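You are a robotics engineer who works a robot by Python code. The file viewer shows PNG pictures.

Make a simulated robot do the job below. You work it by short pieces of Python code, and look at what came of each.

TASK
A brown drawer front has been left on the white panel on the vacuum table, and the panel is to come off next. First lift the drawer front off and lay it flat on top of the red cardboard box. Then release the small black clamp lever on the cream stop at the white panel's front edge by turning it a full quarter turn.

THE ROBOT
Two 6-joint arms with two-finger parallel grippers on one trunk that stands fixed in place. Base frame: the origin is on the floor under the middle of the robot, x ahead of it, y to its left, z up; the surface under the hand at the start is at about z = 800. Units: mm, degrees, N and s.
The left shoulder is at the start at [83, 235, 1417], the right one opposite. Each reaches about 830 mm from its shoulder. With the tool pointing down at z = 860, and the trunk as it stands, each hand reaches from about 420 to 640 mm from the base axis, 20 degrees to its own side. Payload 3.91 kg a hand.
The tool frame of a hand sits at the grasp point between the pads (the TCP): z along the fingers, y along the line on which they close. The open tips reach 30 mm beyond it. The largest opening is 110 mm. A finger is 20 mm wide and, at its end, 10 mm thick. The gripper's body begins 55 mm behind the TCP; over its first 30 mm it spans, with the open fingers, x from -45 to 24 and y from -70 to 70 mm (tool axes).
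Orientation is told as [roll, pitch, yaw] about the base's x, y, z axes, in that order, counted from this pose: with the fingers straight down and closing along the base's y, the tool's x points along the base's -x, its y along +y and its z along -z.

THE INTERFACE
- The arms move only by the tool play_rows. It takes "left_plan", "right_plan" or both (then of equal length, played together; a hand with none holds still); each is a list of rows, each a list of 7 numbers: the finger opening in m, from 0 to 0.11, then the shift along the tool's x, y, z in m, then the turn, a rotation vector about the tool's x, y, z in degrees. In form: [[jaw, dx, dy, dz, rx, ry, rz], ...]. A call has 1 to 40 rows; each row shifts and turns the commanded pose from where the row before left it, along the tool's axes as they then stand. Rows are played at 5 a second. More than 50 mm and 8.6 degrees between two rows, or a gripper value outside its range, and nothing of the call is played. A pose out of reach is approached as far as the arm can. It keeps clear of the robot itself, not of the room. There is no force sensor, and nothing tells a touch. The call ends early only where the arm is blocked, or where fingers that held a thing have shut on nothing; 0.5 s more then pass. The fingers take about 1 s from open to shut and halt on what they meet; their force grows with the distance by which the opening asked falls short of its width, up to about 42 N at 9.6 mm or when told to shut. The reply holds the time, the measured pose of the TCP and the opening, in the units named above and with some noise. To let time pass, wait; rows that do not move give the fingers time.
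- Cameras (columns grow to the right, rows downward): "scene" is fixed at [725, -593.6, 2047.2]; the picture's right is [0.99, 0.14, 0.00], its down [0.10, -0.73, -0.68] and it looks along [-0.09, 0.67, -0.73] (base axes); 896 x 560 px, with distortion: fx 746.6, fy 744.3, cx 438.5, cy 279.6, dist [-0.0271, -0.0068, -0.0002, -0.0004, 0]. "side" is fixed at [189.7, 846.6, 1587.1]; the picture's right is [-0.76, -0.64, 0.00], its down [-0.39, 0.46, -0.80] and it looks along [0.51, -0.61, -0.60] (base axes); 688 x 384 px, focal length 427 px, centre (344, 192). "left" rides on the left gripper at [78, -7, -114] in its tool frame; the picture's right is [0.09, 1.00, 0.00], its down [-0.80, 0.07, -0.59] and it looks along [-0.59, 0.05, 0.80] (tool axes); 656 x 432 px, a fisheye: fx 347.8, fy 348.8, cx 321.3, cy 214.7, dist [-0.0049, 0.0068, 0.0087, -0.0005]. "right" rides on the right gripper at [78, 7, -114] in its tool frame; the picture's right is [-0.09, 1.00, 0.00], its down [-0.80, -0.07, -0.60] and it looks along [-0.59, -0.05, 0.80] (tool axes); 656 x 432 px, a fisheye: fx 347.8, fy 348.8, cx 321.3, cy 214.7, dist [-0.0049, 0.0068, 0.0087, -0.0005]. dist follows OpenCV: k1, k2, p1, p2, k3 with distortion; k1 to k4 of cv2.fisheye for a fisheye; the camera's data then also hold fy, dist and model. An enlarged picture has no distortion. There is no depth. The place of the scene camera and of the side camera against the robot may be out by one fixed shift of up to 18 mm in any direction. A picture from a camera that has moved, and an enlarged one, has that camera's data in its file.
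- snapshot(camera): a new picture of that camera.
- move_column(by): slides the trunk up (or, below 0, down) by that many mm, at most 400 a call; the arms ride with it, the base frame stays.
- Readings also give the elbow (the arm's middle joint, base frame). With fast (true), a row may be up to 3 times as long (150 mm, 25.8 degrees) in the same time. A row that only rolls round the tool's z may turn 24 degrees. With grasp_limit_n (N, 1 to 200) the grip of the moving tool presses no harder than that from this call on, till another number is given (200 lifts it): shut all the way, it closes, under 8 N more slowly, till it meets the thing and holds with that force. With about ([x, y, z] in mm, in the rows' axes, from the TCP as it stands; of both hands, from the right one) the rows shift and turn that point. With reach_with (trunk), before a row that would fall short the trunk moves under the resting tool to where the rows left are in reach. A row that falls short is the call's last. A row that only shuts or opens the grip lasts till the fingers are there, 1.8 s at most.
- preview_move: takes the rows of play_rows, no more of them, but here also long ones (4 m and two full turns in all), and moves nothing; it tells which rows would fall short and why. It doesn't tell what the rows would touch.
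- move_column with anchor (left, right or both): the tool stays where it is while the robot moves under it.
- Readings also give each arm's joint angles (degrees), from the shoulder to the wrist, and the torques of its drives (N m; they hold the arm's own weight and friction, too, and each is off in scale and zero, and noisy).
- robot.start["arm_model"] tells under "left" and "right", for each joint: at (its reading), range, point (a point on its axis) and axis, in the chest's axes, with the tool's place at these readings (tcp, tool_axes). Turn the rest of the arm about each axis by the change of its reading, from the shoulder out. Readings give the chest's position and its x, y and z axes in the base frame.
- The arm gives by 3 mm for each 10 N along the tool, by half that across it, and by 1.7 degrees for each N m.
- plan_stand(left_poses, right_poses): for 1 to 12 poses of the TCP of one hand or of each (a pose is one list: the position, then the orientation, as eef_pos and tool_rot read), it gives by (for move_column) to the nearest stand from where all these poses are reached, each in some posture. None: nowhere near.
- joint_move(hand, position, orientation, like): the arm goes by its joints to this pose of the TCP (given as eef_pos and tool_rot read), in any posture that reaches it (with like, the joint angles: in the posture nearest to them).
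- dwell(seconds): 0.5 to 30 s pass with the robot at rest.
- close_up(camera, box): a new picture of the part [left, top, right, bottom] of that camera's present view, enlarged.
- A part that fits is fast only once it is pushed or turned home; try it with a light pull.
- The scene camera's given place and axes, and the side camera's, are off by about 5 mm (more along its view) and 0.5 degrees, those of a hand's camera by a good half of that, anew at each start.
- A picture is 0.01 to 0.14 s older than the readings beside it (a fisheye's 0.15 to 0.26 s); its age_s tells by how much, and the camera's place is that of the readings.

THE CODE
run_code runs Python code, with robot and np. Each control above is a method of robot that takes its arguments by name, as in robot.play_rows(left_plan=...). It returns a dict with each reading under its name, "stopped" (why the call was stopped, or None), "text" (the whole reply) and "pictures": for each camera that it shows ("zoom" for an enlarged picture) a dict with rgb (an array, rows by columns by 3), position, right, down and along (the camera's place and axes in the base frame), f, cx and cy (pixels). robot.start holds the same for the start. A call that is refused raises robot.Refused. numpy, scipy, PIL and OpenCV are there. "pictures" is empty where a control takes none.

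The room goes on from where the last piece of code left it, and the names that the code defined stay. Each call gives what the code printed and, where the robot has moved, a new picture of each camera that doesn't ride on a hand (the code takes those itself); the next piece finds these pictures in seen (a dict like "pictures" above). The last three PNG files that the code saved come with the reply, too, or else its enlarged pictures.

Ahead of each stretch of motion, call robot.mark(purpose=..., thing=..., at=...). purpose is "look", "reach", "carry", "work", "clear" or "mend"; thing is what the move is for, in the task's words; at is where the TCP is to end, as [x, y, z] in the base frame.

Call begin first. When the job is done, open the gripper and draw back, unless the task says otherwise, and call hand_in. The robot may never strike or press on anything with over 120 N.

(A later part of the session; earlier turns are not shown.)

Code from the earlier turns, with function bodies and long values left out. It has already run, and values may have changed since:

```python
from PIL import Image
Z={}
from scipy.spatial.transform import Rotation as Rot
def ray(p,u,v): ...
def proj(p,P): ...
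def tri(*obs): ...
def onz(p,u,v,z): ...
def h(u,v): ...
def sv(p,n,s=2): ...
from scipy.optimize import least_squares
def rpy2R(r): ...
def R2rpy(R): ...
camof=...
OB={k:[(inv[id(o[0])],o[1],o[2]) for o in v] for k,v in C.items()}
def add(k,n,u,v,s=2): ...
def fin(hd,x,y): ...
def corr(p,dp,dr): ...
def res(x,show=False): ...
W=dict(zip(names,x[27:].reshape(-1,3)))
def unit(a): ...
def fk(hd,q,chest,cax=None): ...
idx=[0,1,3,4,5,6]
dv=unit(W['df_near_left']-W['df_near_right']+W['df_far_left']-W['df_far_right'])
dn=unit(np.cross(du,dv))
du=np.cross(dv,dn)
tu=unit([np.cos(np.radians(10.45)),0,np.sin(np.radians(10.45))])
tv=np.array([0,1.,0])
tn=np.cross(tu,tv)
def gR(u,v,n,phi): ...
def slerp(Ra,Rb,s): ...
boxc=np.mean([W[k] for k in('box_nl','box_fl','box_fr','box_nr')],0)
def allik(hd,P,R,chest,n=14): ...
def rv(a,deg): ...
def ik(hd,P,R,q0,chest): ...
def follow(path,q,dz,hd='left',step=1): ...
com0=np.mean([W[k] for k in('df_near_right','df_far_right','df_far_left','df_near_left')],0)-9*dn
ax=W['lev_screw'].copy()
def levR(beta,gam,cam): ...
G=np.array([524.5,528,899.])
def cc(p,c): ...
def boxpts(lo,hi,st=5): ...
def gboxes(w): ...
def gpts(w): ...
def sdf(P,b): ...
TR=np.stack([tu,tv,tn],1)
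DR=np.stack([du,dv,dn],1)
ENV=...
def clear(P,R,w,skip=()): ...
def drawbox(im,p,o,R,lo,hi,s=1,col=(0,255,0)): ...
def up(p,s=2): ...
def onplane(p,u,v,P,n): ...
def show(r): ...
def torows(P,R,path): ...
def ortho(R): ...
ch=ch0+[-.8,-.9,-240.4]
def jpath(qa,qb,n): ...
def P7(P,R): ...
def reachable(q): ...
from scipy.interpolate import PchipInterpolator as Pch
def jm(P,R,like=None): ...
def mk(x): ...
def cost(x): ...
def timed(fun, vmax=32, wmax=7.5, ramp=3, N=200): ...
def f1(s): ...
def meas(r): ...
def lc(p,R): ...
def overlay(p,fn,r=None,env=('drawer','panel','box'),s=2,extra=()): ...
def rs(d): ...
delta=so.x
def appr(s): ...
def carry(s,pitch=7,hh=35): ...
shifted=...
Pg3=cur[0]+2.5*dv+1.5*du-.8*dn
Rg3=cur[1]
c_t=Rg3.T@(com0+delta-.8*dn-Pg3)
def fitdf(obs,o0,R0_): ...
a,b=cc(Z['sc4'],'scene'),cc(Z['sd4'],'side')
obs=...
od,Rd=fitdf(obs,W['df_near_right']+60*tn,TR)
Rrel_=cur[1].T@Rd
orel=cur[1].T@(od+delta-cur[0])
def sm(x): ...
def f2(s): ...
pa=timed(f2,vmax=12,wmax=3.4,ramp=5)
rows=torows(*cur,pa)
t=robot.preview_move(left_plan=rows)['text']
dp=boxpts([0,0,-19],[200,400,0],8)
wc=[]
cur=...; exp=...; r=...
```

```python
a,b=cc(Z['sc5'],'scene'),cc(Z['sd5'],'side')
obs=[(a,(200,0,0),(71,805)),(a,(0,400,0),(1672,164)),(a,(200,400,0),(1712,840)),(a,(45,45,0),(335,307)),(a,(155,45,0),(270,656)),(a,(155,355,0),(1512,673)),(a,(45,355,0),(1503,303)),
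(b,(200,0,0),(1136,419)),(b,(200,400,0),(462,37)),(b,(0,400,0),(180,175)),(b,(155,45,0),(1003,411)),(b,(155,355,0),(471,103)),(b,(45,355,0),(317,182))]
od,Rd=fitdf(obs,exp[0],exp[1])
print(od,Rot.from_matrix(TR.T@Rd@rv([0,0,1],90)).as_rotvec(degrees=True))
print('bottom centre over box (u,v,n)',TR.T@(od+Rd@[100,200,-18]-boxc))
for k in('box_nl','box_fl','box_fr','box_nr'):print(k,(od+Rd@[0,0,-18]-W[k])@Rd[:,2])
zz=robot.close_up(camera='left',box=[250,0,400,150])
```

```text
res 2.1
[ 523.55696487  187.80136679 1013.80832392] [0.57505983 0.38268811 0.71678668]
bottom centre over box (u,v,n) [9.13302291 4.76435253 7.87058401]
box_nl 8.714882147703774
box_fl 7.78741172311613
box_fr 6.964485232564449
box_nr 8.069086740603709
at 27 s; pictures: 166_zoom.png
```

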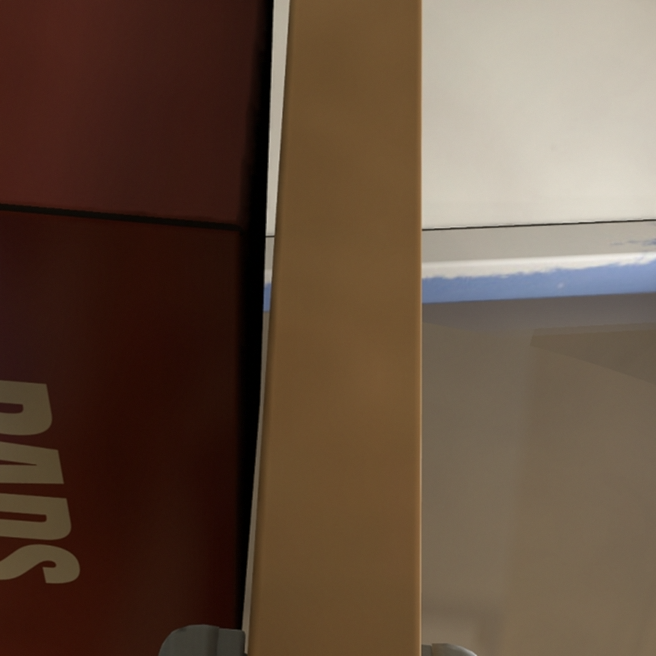

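```python
Pd=cur[0]-8.5*tn-4*tv-1*tu;c0_=cur
pa=[(c0_[0]-a_*8.5*tn-b_*(4*tv+tu),c0_[1],0) for a_,b_ in((.15,.4),(.4,.85),(.65,1),(.85,1),(1,1))]
robot.mark(purpose='carry',thing='brown drawer front',at=[float(v) for v in Pd.round()])
r=robot.play_rows(left_plan=torows(*cur,pa));show(r);cur=pa[-1][:2];print(cur[0],R2rpy(cur[1]))
zz=robot.close_up(camera='left',box=[250,0,400,150])
ENV['foot']=(W['stop_tr'],TR,[-21,-1.5,-86],[0,59,-68])
for be,ga in((40,35),(45,25),(50,25),(50,35),(55,30),(55,40),(60,35),(40,10),(35,0)):
    Rl=levR(be,ga,1);Pl=G-19*Rl[:,2]
    q=np.array([-8,54,0,113,1,-49,-41.]);Q=[];cl={}
    for an in np.linspace(0,98,15):
        P,R=ax+rv(tu,-an)@(Pl-ax),rv(tu,-an)@Rl
        q,e=ik('left',P+delta,R,q,ch);Q.append(q[idx])
        for k,v in clear(P,R,34 if an in(0,98) else 10,skip=('drawer','box')).items():cl[k]=min(cl.get(k,(999,'')),v)
    Q=np.array(Q);print(be,ga,'start',Q[0].round(),'end',Q[-1].round(),'min|j6|',np.abs(Q[:,4]).min().round(),'maxj5',Q[:,3].max().round(),'\n   ',cl)
```

```text
stopped: None
  t 28.8
  left_eef_pos [545.5, 171.3, 1002.1]
  left_tool_rot [99.5, 5.2, -120.4]
  left_width 19.1
  left_joint angles [4.1, 9.7, 0.0, 118.9, 62.3, -32.2, -137.2]
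  left_joint torques [11.5, -0.34, -0.29, 11.21, 1.15, 3.08, -0.13]
  left_elbow [124.9, 289.8, 837.1]
  right_eef_pos [641.7, -235.0, 877.0]
  chest position [6.5, 0.4, 1177.8]
[ 545.13885642  169.44104459 1003.29673258] [  99.48370845    5.36017334 -120.57860649]
40 35 start [ -8.  53. 113.   0. -48. -41.] end [ -1.  67.  62. 157. -61. -97.] min|j6| 14.0 maxj5 157.0 
    {'panel': (31.6, 'f+'), 'table': (10.8, 'f-'), 'rail': (7.7, 'body'), 'stop': (0.5, 'f+'), 'foot': (13.6, 'f-')}
45 25 start [ -7.  59. 113.  15. -51. -48.] end [   8.   64.   49.  153.  -77. -101.] min|j6| 22.0 maxj5 153.0 
    {'panel': (30.2, 'f+'), 'table': (12.5, 'f-'), 'rail': (8.9, 'f-b'), 'stop': (0.1, 'f+'), 'foot': (15.2, 'f-')}
50 25 start [ -4.  59. 113.  19. -58. -53.] end [  14.   63.   42.  147.  -85. -102.] min|j6| 30.0 maxj5 147.0 
    {'panel': (29.2, 'f+'), 'table': (14.1, 'f-'), 'rail': (10.5, 'f-b'), 'stop': (-0.8, 'f+'), 'foot': (16.9, 'f-')}
50 35 start [ -3.  52. 114.   7. -64. -51.] end [  8.  66.  52. 145. -76. -96.] min|j6| 28.0 maxj5 145.0 
    {'panel': (29.3, 'f+'), 'table': (12.5, 'f-'), 'rail': (8.9, 'f-b'), 'stop': (-0.4, 'f+'), 'foot': (17.2, 'f-')}
55 30 start [  0.  54. 114.  15. -69. -56.] end [  17.   64.   40.  139.  -89. -101.] min|j6| 37.0 maxj5 139.0 
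    {'panel': (28.5, 'f+'), 'table': (15.2, 'f-'), 'rail': (11.4, 'f-b'), 'stop': (-1.4, 'f+'), 'foot': (19.0, 'f-')}
55 40 start [  1.  47. 114.   1. -73. -55.] end [ 11.  67.  51. 138. -79. -94.] min|j6| 37.0 maxj5 138.0 
    {'panel': (28.5, 'f+'), 'table': (13.3, 'f-'), 'rail': (9.2, 'f-b'), 'stop': (-1.3, 'f+'), 'foot': (18.6, 'f-')}
60 35 start [  4.  49. 114.  10. -78. -61.] end [  20.   64.   39.  132.  -92. -100.] min|j6| 46.0 maxj5 132.0 
    {'panel': (27.9, 'f+'), 'table': (16.6, 'f-'), 'rail': (12.1, 'f-b'), 'stop': (-1.8, 'f+'), 'foot': (20.5, 'f-')}
40 10 start [-12.  66. 108.  28. -32. -51.] end [   9.   60.   45.  162.  -79. -107.] min|j6| 17.0 maxj5 162.0 
    {'panel': (31.8, 'f+'), 'table': (13.0, 'f-'), 'rail': (8.9, 'f-b'), 'stop': (1.1, 'f+'), 'foot': (13.2, 'f-')}
35 0 start [-14.  67. 104.  37. -19. -59.] end [   6.   57.   48.  170.  -75. -111.] min|j6| 12.0 maxj5 170.0 
    {'panel': (33.8, 'f+'), 'table': (12.7, 'f-'), 'rail': (7.9, 'f-b'), 'stop': (2.7, 'f+'), 'foot': (11.9, 'f-')}
at 29 s; pictures: scene, side, 168_zoom.png
```

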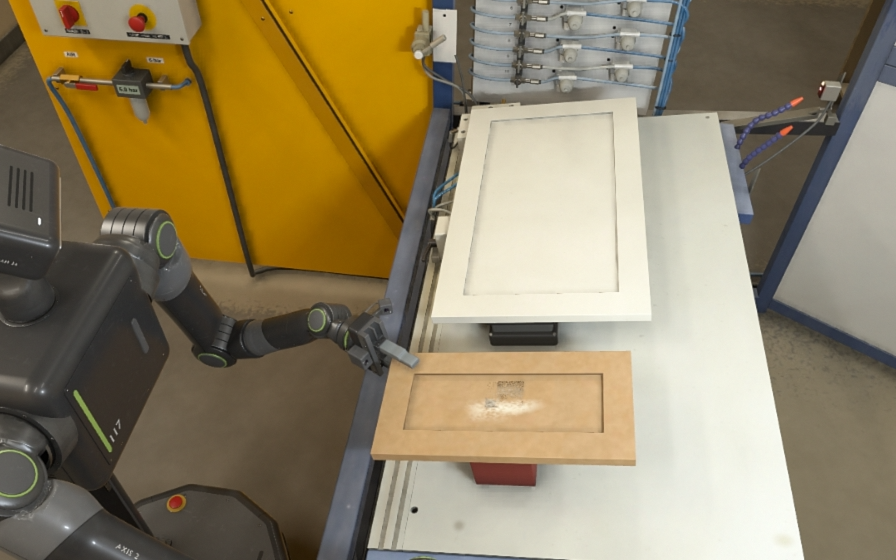

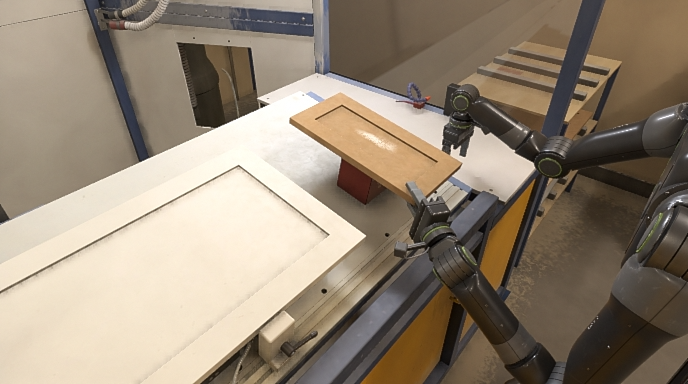

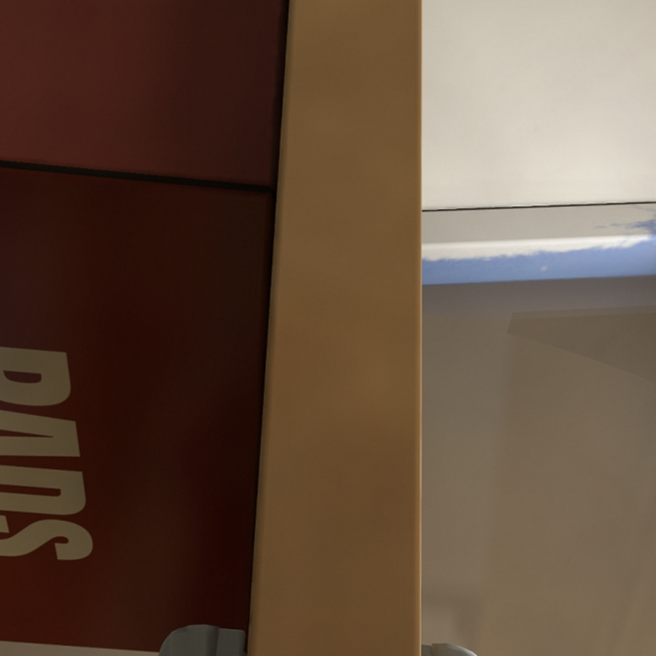

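```python
Rl=levR(48,30,1);Pl=G-21*Rl[:,2]+delta;Plpre=Pl-42*Rl[:,2]
Pa,Ra=cur
kp=np.array([Pa,Pa-35*Ra[:,2],Pa-68*Ra[:,2]+[0,6,0],[470,290,990],[468,410,972],Plpre])
from scipy.interpolate import CubicSpline
d=np.r_[0,np.cumsum(np.linalg.norm(np.diff(kp,axis=0),axis=1))];d/=d[-1];cs=Pch(d,kp)
def f3(s):return (cs(s),slerp(Ra,Rl,sm((s-.15)/.85)),50-18*sm((s-.35)/.3))
pa=[(Pa,Ra,50)]+timed(f3,vmax=28,wmax=6.5,ramp=4);rows=torows(*cur,pa)
ENV['drawer']=(od-8*tn-4*tv-tu,Rd,[0,0,-19],[200,400,0])
cl={}
for P,R,w in pa:
    for k,v in clear(P-delta,R,w).items():cl[k]=min(cl.get(k,(999,'')),v)
print(cl)
follow(pa,r['left_joint angles'],-240,step=3)
turn=[(ax+delta+rv(tu,-an)@(Pl-ax-delta),rv(tu,-an)@Rl,0) for an in np.linspace(0,100,11)]
t=robot.preview_move(left_plan=torows(*cur,pa+turn))['text'];print(len(rows),t)
if 'every row' in t and min(v[0] for v in cl.values())>9:
    robot.mark(purpose='clear',thing='brown drawer front',at=[float(v) for v in Pa.round()])
    r=robot.play_rows(left_plan=rows[:1]);show(r)
    robot.mark(purpose='reach',thing='small black clamp lever',at=[float(v) for v in Pl.round()])
    r=robot.play_rows(left_plan=rows[1:]);show(r);cur=pa[-1][:2];print(cur[0],R2rpy(cur[1]))
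    rw=dict(r);rw['left_eef_pos']=np.array(r['left_eef_pos'])-delta
    Z['l6']=robot.close_up(camera='left',box=[190,30,450,270])['pictures']['zoom'];overlay(shifted(lc(Z['l6'],meas(r)[1]),-delta),'a.png',env=('stop',))
    Z['sc6']=robot.close_up(camera='scene',box=[350,190,480,300])['pictures']['zoom'];overlay(cc(Z['sc6'],'scene'),'b.png',rw,env=())
    Z['sd6']=robot.close_up(camera='side',box=[250,280,410,384])['pictures']['zoom'];overlay(cc(Z['sd6'],'side'),'c.png',rw,env=())
```

```text
{'drawer': (13.0, 'f+'), 'panel': (57.1, 'cam'), 'box': (91.3, 'f-'), 'table': (52.7, 'f-'), 'rail': (26.1, 'f-'), 'stop': (40.1, 'f+'), 'foot': (59.7, 'f-')}
0 [ 545.  169. 1003.] [   4.    9.  119.   61.  -33. -137.] e0.0 m25 el [132. 291. 832.] wr [385. 267. 972.]
3 [510. 191. 996.] [  -2.   14.  123.   67.  -30. -138.] e0.0 m21 el [ 92. 321. 835.] wr [350. 289. 965.]
6 [473. 262. 991.] [ -11.   31.  129.   54.  -20. -113.] e0.0 m15 el [ 38. 416. 877.] wr [301. 341. 976.]
9 [469. 332. 986.] [-13.  45. 135.  11. -32. -59.] e0.0 m9 el [ 31. 484. 932.] wr [ 283.  364. 1011.]
12 [468. 393. 976.] [-11.  53. 136.   6. -53. -46.] e0.0 m8 el [ 47. 518. 968.] wr [ 290.  374. 1039.]
15 [470. 466. 954.] [ -9.  59. 129.  10. -67. -43.] e0.0 m15 el [ 65. 538. 996.] wr [ 317.  402. 1047.]
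18 [474. 503. 937.] [-10.  62. 123.  11. -62. -41.] e0.0 m21 el [  60.  547. 1013.] wr [ 327.  433. 1034.]
19 every row is in reach
stopped: None
  t 30.5
  left_eef_pos [545.4, 169.1, 1003.6]
  left_tool_rot [99.4, 5.2, -120.4]
  left_width 50.1
  left_joint angles [4.3, 9.5, 0.0, 118.9, 61.8, -32.4, -136.8]
  left_joint torques [7.59, 0.71, -0.42, 7.05, 0.39, 0.71, -0.05]
  left_elbow [124.0, 290.6, 834.3]
  right_eef_pos [641.7, -235.0, 877.3]
  chest position [4.3, 0.2, 1177.2]
stopped: None
  t 34.6
  left_eef_pos [474.5, 504.3, 935.4]
  left_tool_rot [58.4, 11.6, -71.8]
  left_width 31.9
  left_joint angles [-10.1, 62.5, 0.0, 122.5, 11.6, -61.1, -40.8]
  left_joint torques [4.35, 11.29, -0.42, 4.17, -0.61, 0.19, -0.07]
  left_elbow [56.2, 544.8, 1017.0]
  right_eef_pos [640.8, -232.9, 877.2]
  chest position [3.8, 3.0, 1177.2]
[474.07910148 503.34564263 936.59811692] [ 58.49234667  11.8138764  -71.53099338]
at 35 s; pictures: scene, side, a.png, b.png, c.png
```

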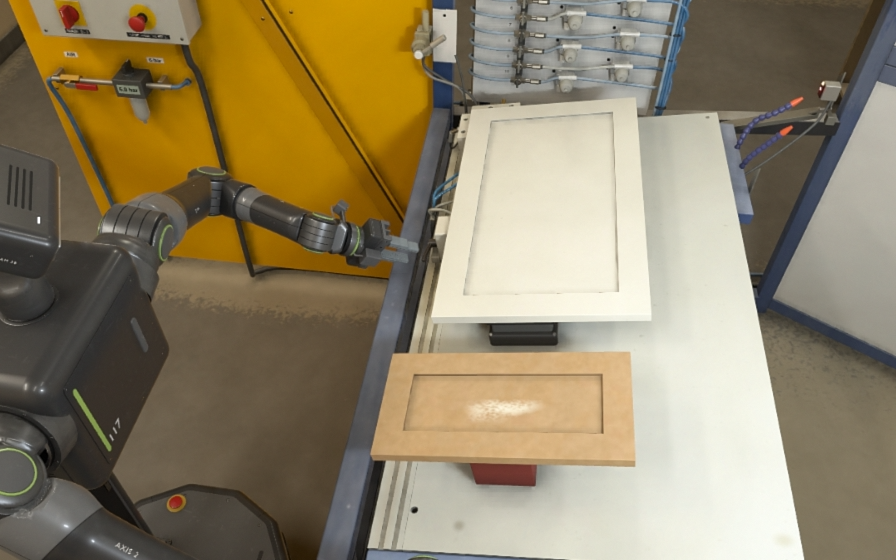

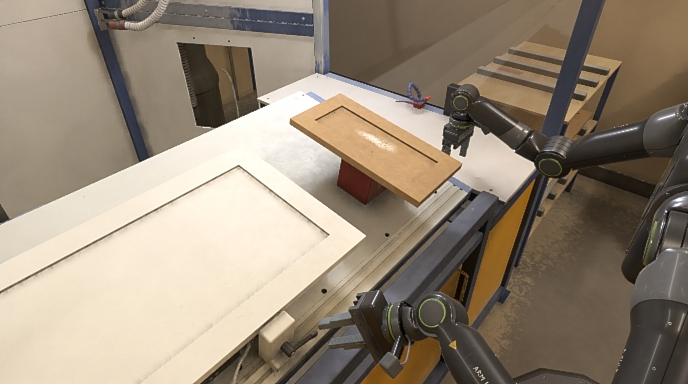

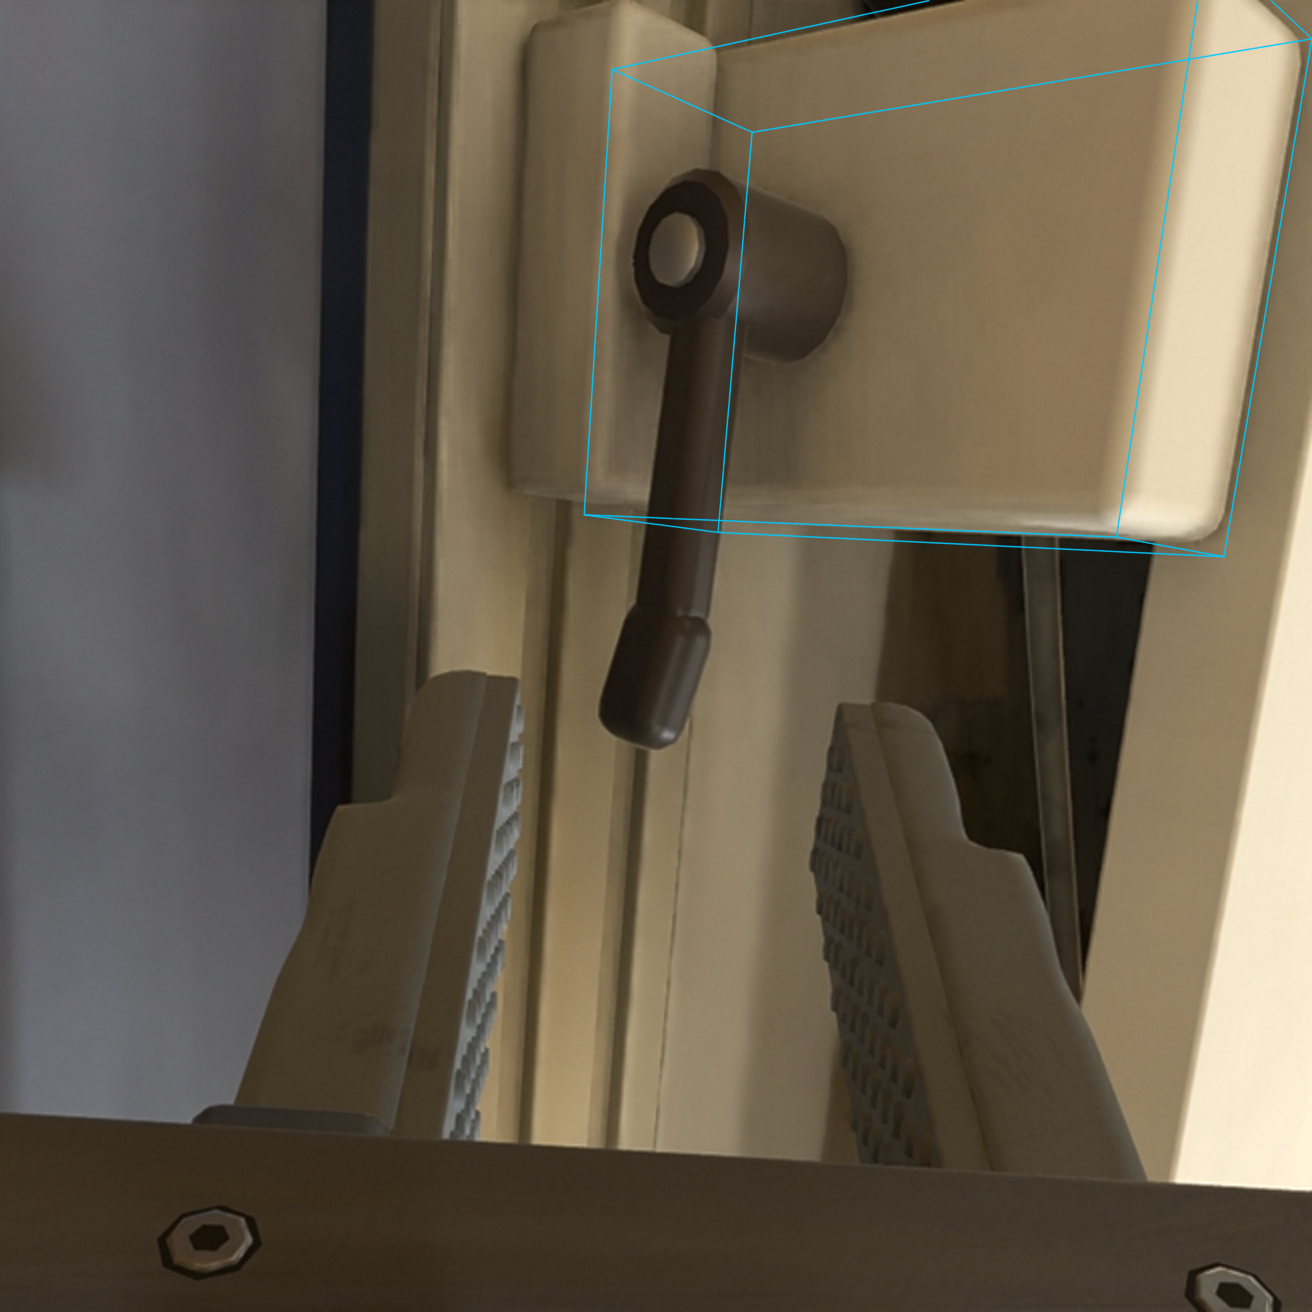

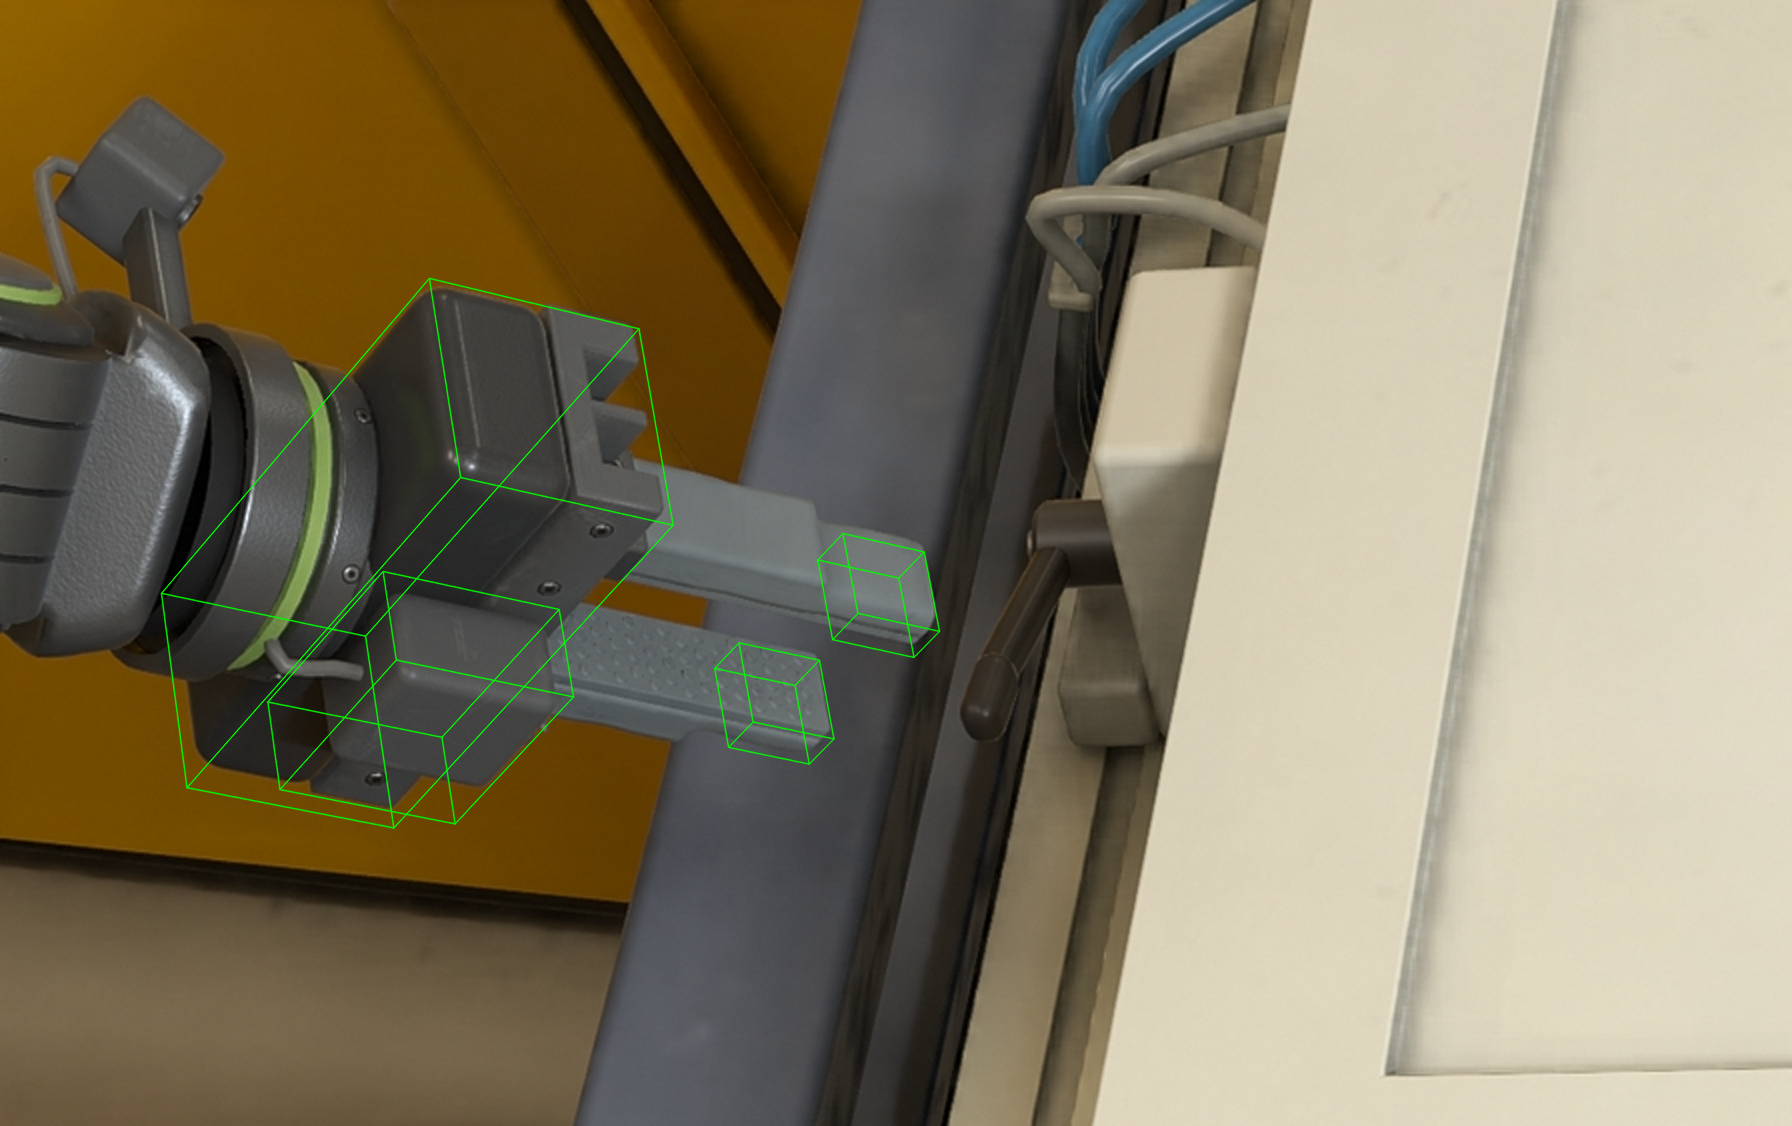

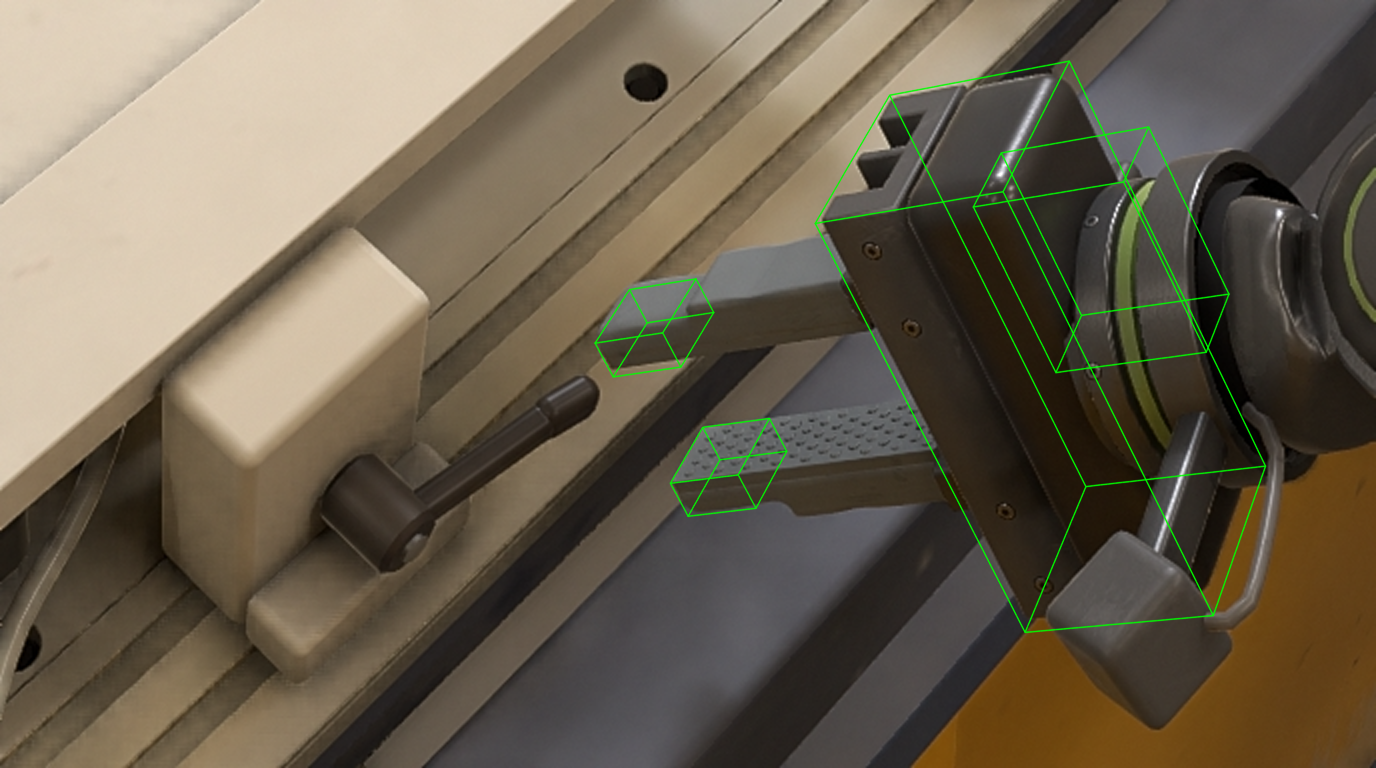

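```python
Pm,Rm=meas(r);pl=lc(Z['l6'],Rm);psc=cc(Z['sc6'],'scene');psd=cc(Z['sd6'],'side')
tipP=Pm+Rm@[10,-16,30]
usc=proj(psc,tipP-delta)[0]+[-1,-4];usd=proj(psd,tipP-delta)[0]+[-.5,.5]
hp={'lev_screw':(674,249),'lev_neck':(673,620),'lev_tip':(643,708),'stop_tr':(1112,520)}
def rs(x):
    d=x[:3];e=list(proj(psc,tipP-d)[0]-usc)+list(proj(psd,tipP-d)[0]-usd)
    for i,(k,uv) in enumerate(hp.items()):
        P=W[k]+x[3+3*i:6+3*i]
        e+=list((proj(pl,P+d)[0]-h(*uv))*.6)
        for n,u,v in OB[k]:e+=list(proj(cc(Z[n],camof[n]),P)[0]-[u,v])
    return e
so=least_squares(rs,np.r_[delta,np.zeros(12)]);d2=so.x[:3];print(d2,np.abs(so.fun).max())
L={k:W[k]+so.x[3+3*i:6+3*i]+d2 for i,k in enumerate(hp)}
for k in L:print(k,L[k].round(1),(TR.T@(L[k]-L['lev_screw'])).round(1))
print('hub base px',(proj(pl,L['lev_screw']+26.5*tu)+.5)*2-.5)
```

```text
[-0.88755878 -0.63180154  4.82582045] 3.9390991929294614
lev_screw [524.9 574.  901.3] [0. 0. 0.]
lev_neck [523.9 530.5 905.2] [ -0.3 -43.5   4. ]
lev_tip [522.9 519.4 902.6] [ -1.8 -54.6   1.7]
stop_tr [543.2 547.1 953.1] [ 27.3 -26.9  47.6]
hub base px [[805.48468024 294.48866413]]
at 35 s; pictures: none, as the robot has not moved
```

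```python
AX=L['lev_screw'];Gr=AX+TR@[-.6,-47,3.2]
Pl=Gr-20.5*Rl[:,2];Pa=cur[0]
def f4(s):return (Pa*(1-s)+Pl*s,Rl,32-6*sm(s*2))
pa=timed(f4,vmax=10,ramp=2)+[(Pl,Rl,0)]
robot.mark(purpose='reach',thing='small black clamp lever',at=[float(v) for v in Pl.round()])
r=robot.play_rows(left_plan=torows(*cur,pa));show(r);cur=pa[-1][:2];print(cur[0],R2rpy(cur[1]))
Z['l7']=robot.close_up(camera='left',box=[190,0,450,270])['pictures']['zoom']
Z['sd7']=robot.close_up(camera='side',box=[240,285,380,384])['pictures']['zoom']
```

```text
stopped: None
  t 36.8
  left_eef_pos [506.0, 519.5, 912.7]
  left_tool_rot [57.8, 12.2, -72.2]
  left_width 16.7
  left_joint angles [-4.6, 55.9, 0.0, 113.8, 12.2, -58.0, -50.3]
  left_joint torques [7.38, 13.36, -0.87, 4.6, -1.13, 0.99, 0.32]
  left_elbow [78.4, 524.3, 980.7]
  right_eef_pos [640.7, -232.9, 877.3]
  chest position [3.7, 2.8, 1177.1]
[507.89579365 519.42374069 914.79499807] [ 58.49234667  11.8138764  -71.53099338]
at 37 s; pictures: scene, side, 178_zoom.png, 179_zoom.png
```

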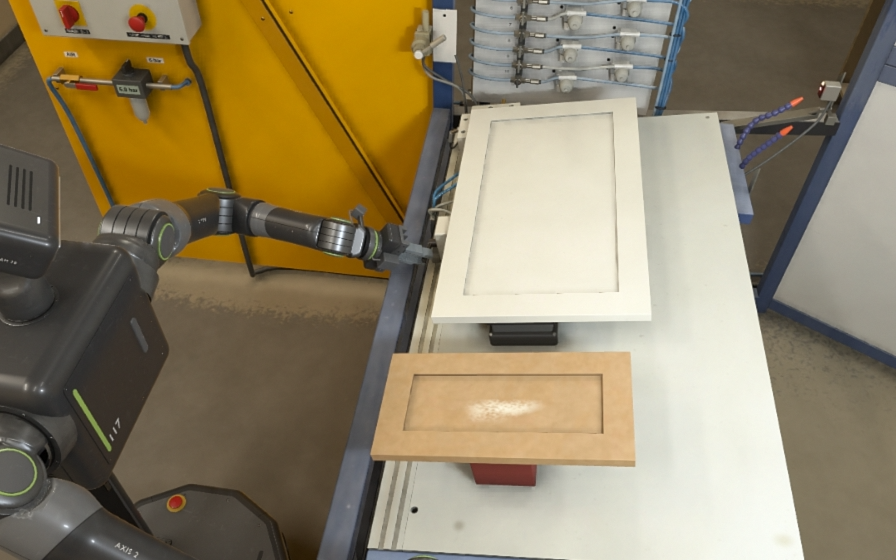

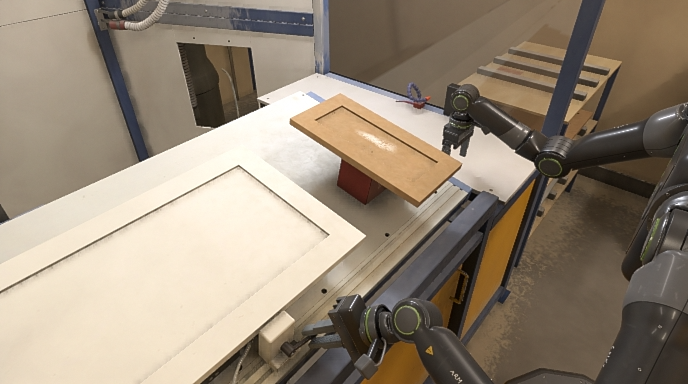

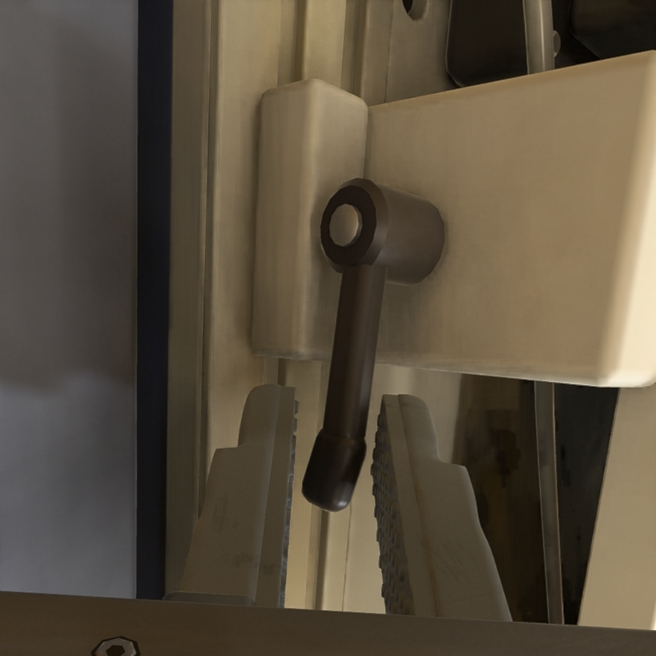

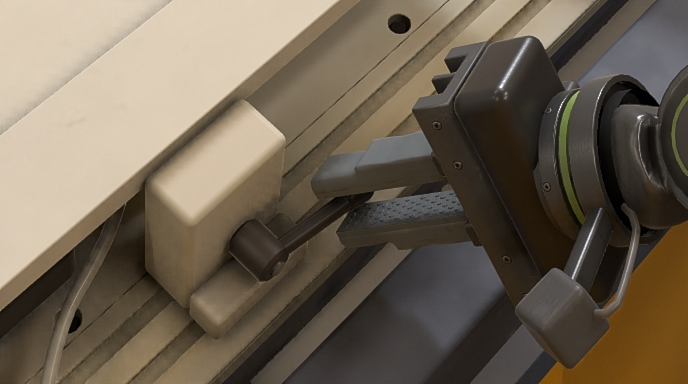

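```python
zz=robot.close_up(camera='left',box=[260,110,390,240]);print(zz['text'])
z2=robot.close_up(camera='scene',box=[390,215,470,285])
```

```text
4.84 times; it has an f, cx and cy of its own
at 37 s; pictures: 181_zoom.png, 182_zoom.png
```

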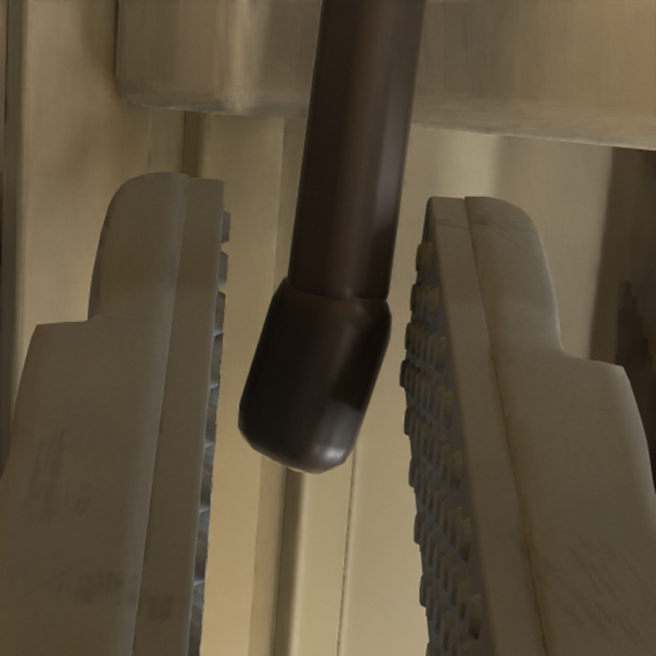

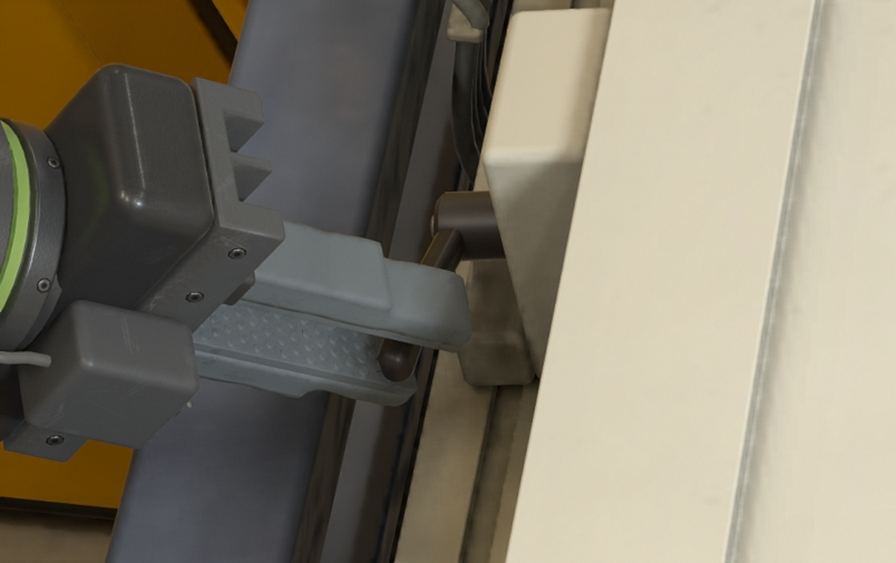

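```python
Pl2=Pl-2.2*Rl[:,1]
def lev(an,w=0):return (AX+rv(tu,-an)@(Pl2-AX),rv(tu,-an)@Rl,w)
def levstate(r):
    P,R=meas(r);g=TR.T@(P+R@[0,0,20.5]-AX);g0=TR.T@(Pl2+Rl@[0,0,20.5]-AX)
    print('  grip angle %.1f'%np.degrees(np.arctan2(g[2],-g[1])-np.arctan2(g0[2],-g0[1])),'hand turn',(TR.T@Rot.from_matrix(R@Rl.T).as_rotvec(degrees=True)).round(1),'err tool',(cur[1].T@(P-cur[0])).round(1))
    return np.linalg.norm(P-cur[0])
robot.mark(purpose='work',thing='small black clamp lever',at=[float(v) for v in lev(93)[0].round()])
pa=[lev(a_) for a_ in(1.5,4.5,8.5,12,14)]
r=robot.play_rows(left_plan=torows(*cur,pa));show(r);cur=pa[-1][:2];e=levstate(r)
if r['stopped'] is None and e<5 and r['left_width']>8:
    pa=timed(lambda s:lev(14+79*s),wmax=4.5,ramp=3)
    r=robot.play_rows(left_plan=torows(*cur,pa));show(r);cur=pa[-1][:2];e=levstate(r)
Z['l8']=robot.close_up(camera='left',box=[190,0,450,270])['pictures']['zoom']
Z['sd8']=robot.close_up(camera='side',box=[220,285,360,384])['pictures']['zoom']
Z['sc8']=robot.close_up(camera='scene',box=[385,190,485,283])['pictures']['zoom']
```

```text
stopped: None
  t 38.1
  left_eef_pos [504.5, 525.2, 923.1]
  left_tool_rot [54.4, -0.8, -75.1]
  left_width 16.8
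  left_joint angles [-7.7, 66.9, 0.0, 111.6, 29.7, -47.3, -42.7]
  left_joint torques [7.54, 14.43, 0.26, 3.53, -0.63, 1.08, 0.78]
  left_elbow [70.7, 554.7, 1040.7]
  right_eef_pos [641.0, -232.9, 876.9]
  chest position [4.0, 3.2, 1177.1]
  grip angle 11.3 hand turn [-13.6   0.3  -0.7] err tool [ 0.6 -1.8  1.6]
stopped: None
  t 42.6
  left_eef_pos [499.3, 589.5, 947.3]
  left_tool_rot [27.3, -75.5, -70.6]
  left_width 17.3
  left_joint angles [5.0, 66.9, 0.0, 56.4, 147.3, -70.7, -101.5]
  left_joint torques [9.86, 23.01, -0.52, 0.98, 3.5, 1.72, 1.03]
  left_elbow [117.2, 555.8, 1041.8]
  right_eef_pos [641.0, -233.1, 877.2]
  chest position [5.2, 0.5, 1176.6]
  grip angle 90.6 hand turn [-91.5   0.   -0.8] err tool [ 3.4 -2.1  2.1]
at 43 s; pictures: scene, side, 185_zoom.png, 186_zoom.png, 187_zoom.png
```

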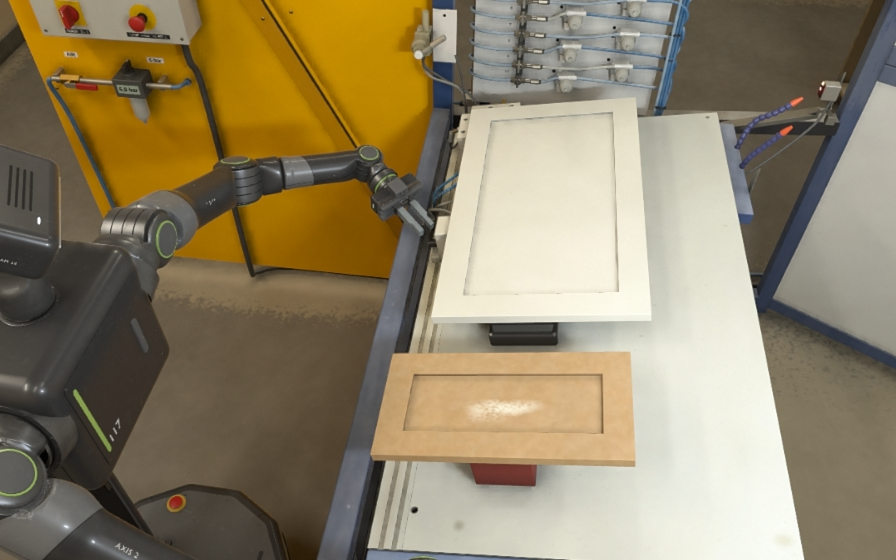

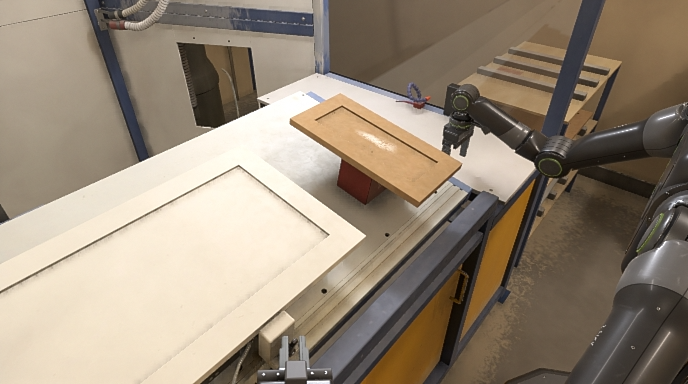

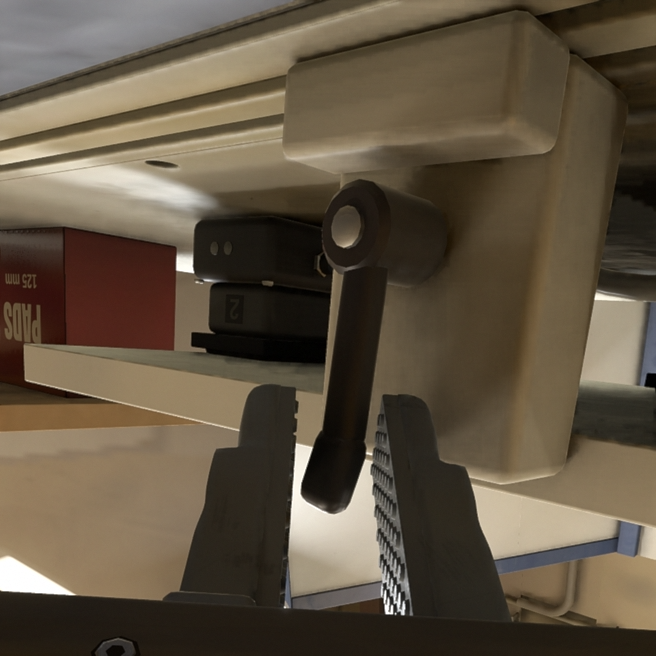

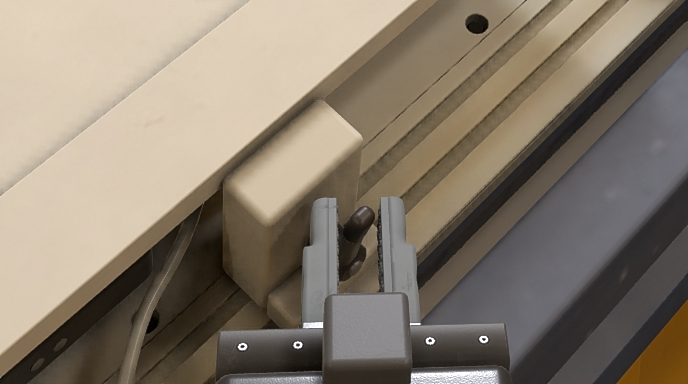

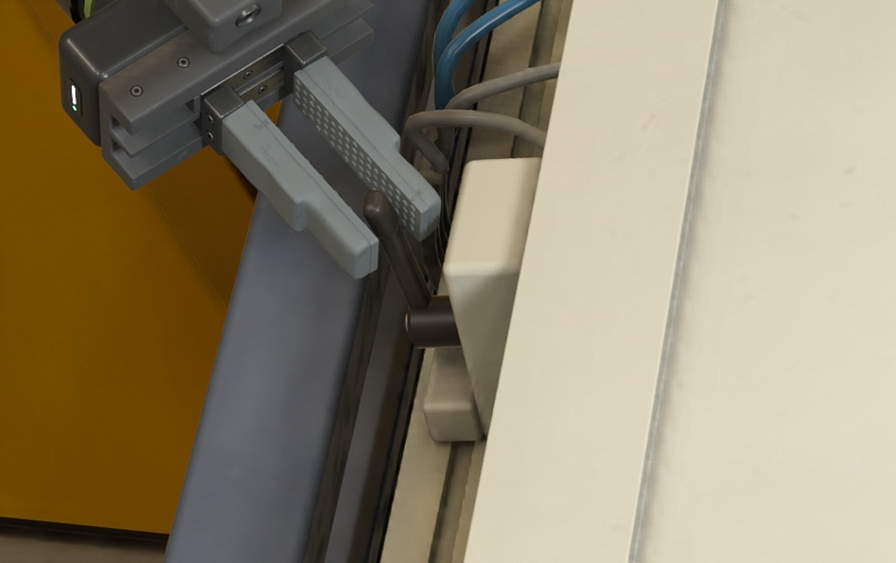

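```python
def levang(T,Sx):
    g=TR.T@(T-Sx);return np.degrees(np.arctan2(g[2],-g[1])).round(1),g.round(1)
T0,_=tri((cc(Z['sc_lever'],'scene'),*h(759,848)),(cc(Z['side_lever'],'side'),*h(895,355)))
S0,_=tri((cc(Z['sc_lever'],'scene'),*h(815,640)),(cc(Z['side_lever'],'side'),*h(712,523)))
T1,e=tri((cc(Z['sc8'],'scene'),376,204),(cc(Z['sd8'],'side'),364,217))
print(levang(T0,S0),levang(T1,S0),e)
# hand camera: screw and tip on their planes across the axis
def hc(p,R,s,t):
    p=lc(p,R);a=onplane(p,*s,AX,tu);b=onplane(p,*t,AX-1.8*tu,tu);return levang(b,a)
print(hc(Z['l6'],rpy2R([58.4,11.6,-71.8]),h(674,249),h(643,708)),hc(Z['l7'],rpy2R([57.8,12.2,-72.2]),(345,225),(327,487)),hc(Z['l8'],meas(r)[1],(347,227),(326,489)))
Image.fromarray(np.hstack([up({'rgb':Z[k]['rgb'][150:550,230:480]},3) for k in('l7','l8')])).save('a.png')
```

```text
(np.float64(1.9), array([ -1.7, -55.5,   1.8])) (np.float64(92.0), array([-1.9,  1.9, 54.8])) [0.6, 0.6]
(np.float64(2.3), array([ -1.8, -53.7,   2.2])) (np.float64(1.8), array([ -1.8, -53.5,   1.7])) (np.float64(92.4), array([-1.8,  2.2, 53.3]))
at 43 s; pictures: a.png
```

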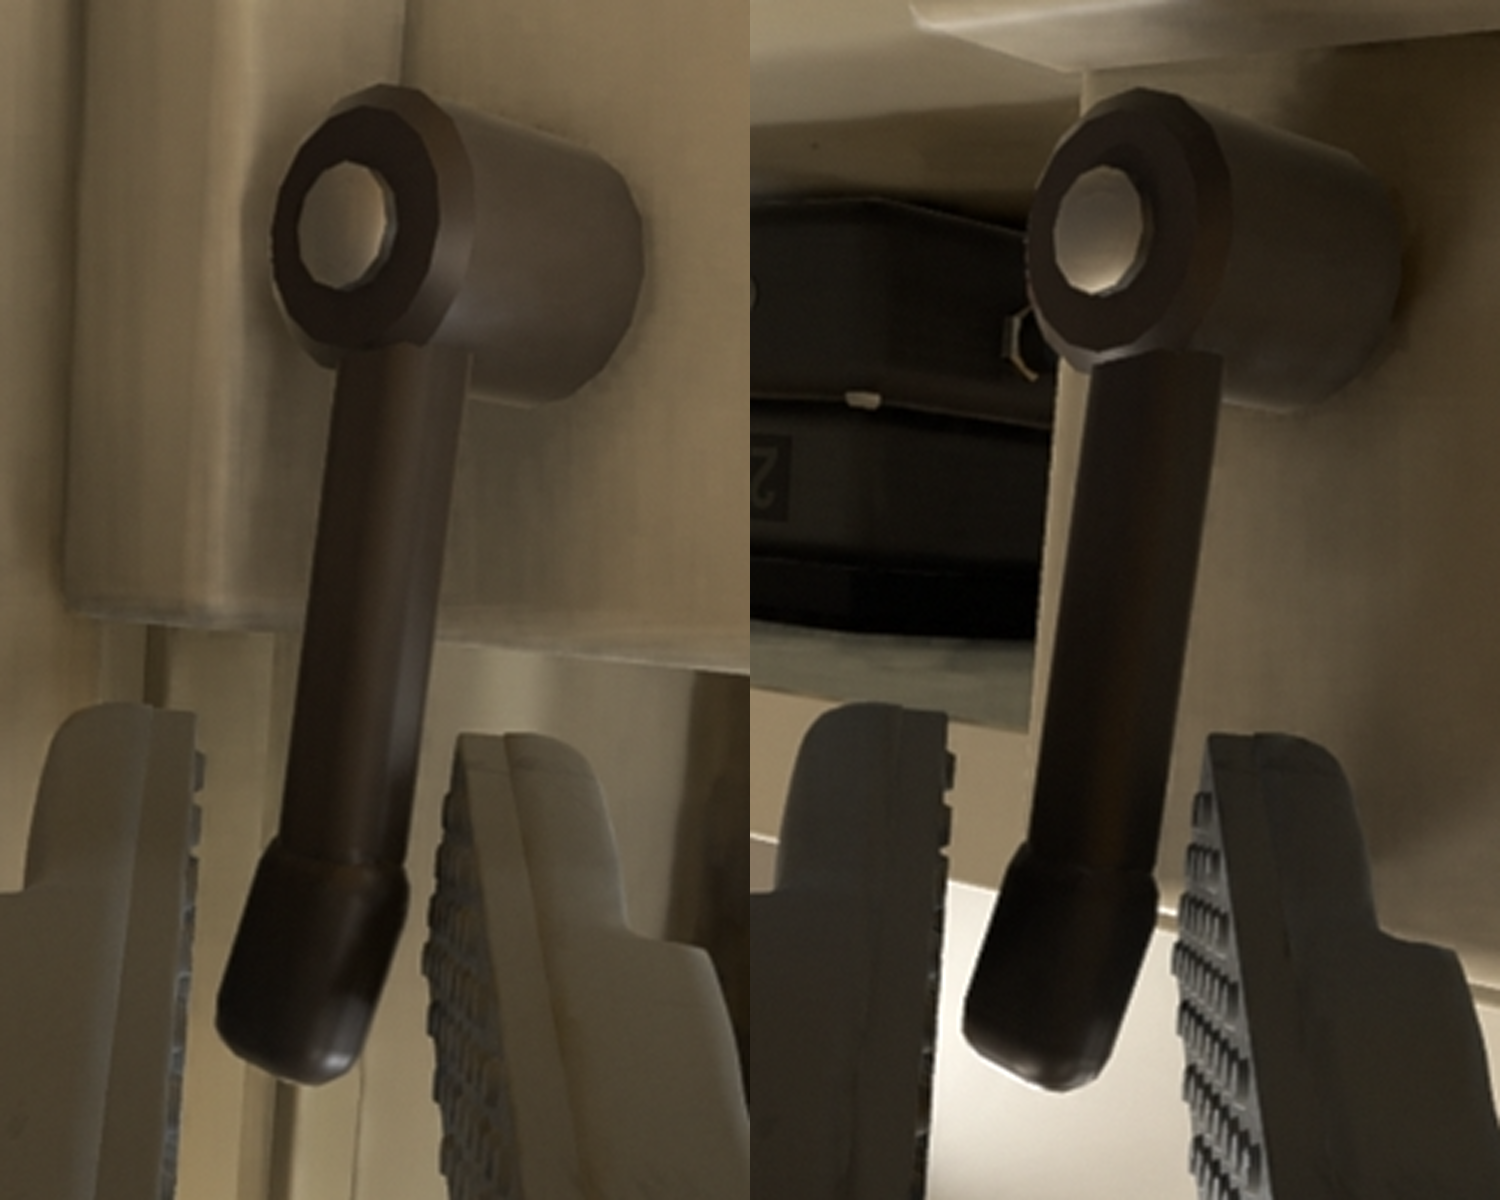

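```python
robot.mark(purpose='work',thing='small black clamp lever',at=[float(v) for v in lev(96)[0].round()])
pa=[]
for a_,k in((94,.4),(95.2,.8),(96,1)):
    P,R,w=lev(a_);pa.append((P+k*2.8*R[:,0],R,w))
r=robot.play_rows(left_plan=torows(*cur,pa));show(r);cur=pa[-1][:2];e=levstate(r)
Z['l9']=robot.close_up(camera='left',box=[190,0,450,270])['pictures']['zoom']
Z['sd9']=robot.close_up(camera='side',box=[220,285,360,384])['pictures']['zoom']
Z['sc9']=robot.close_up(camera='scene',box=[385,190,485,283])['pictures']['zoom']
```

```text
stopped: None
  t 43.6
  left_eef_pos [501.0, 590.0, 945.8]
  left_tool_rot [23.7, -78.6, -67.7]
  left_width 17.9
  left_joint angles [7.3, 65.3, 0.0, 52.4, 147.7, -74.6, -101.3]
  left_joint torques [8.35, 22.89, -0.06, -1.39, 2.6, 2.79, 0.81]
  left_elbow [130.3, 548.7, 1036.4]
  right_eef_pos [639.8, -235.2, 876.4]
  chest position [3.2, 0.5, 1176.5]
  grip angle 90.9 hand turn [-94.7  -0.2  -1.1] err tool [ 0.8 -2.6  4.7]
at 44 s; pictures: scene, side, 190_zoom.png, 191_zoom.png, 192_zoom.png
```

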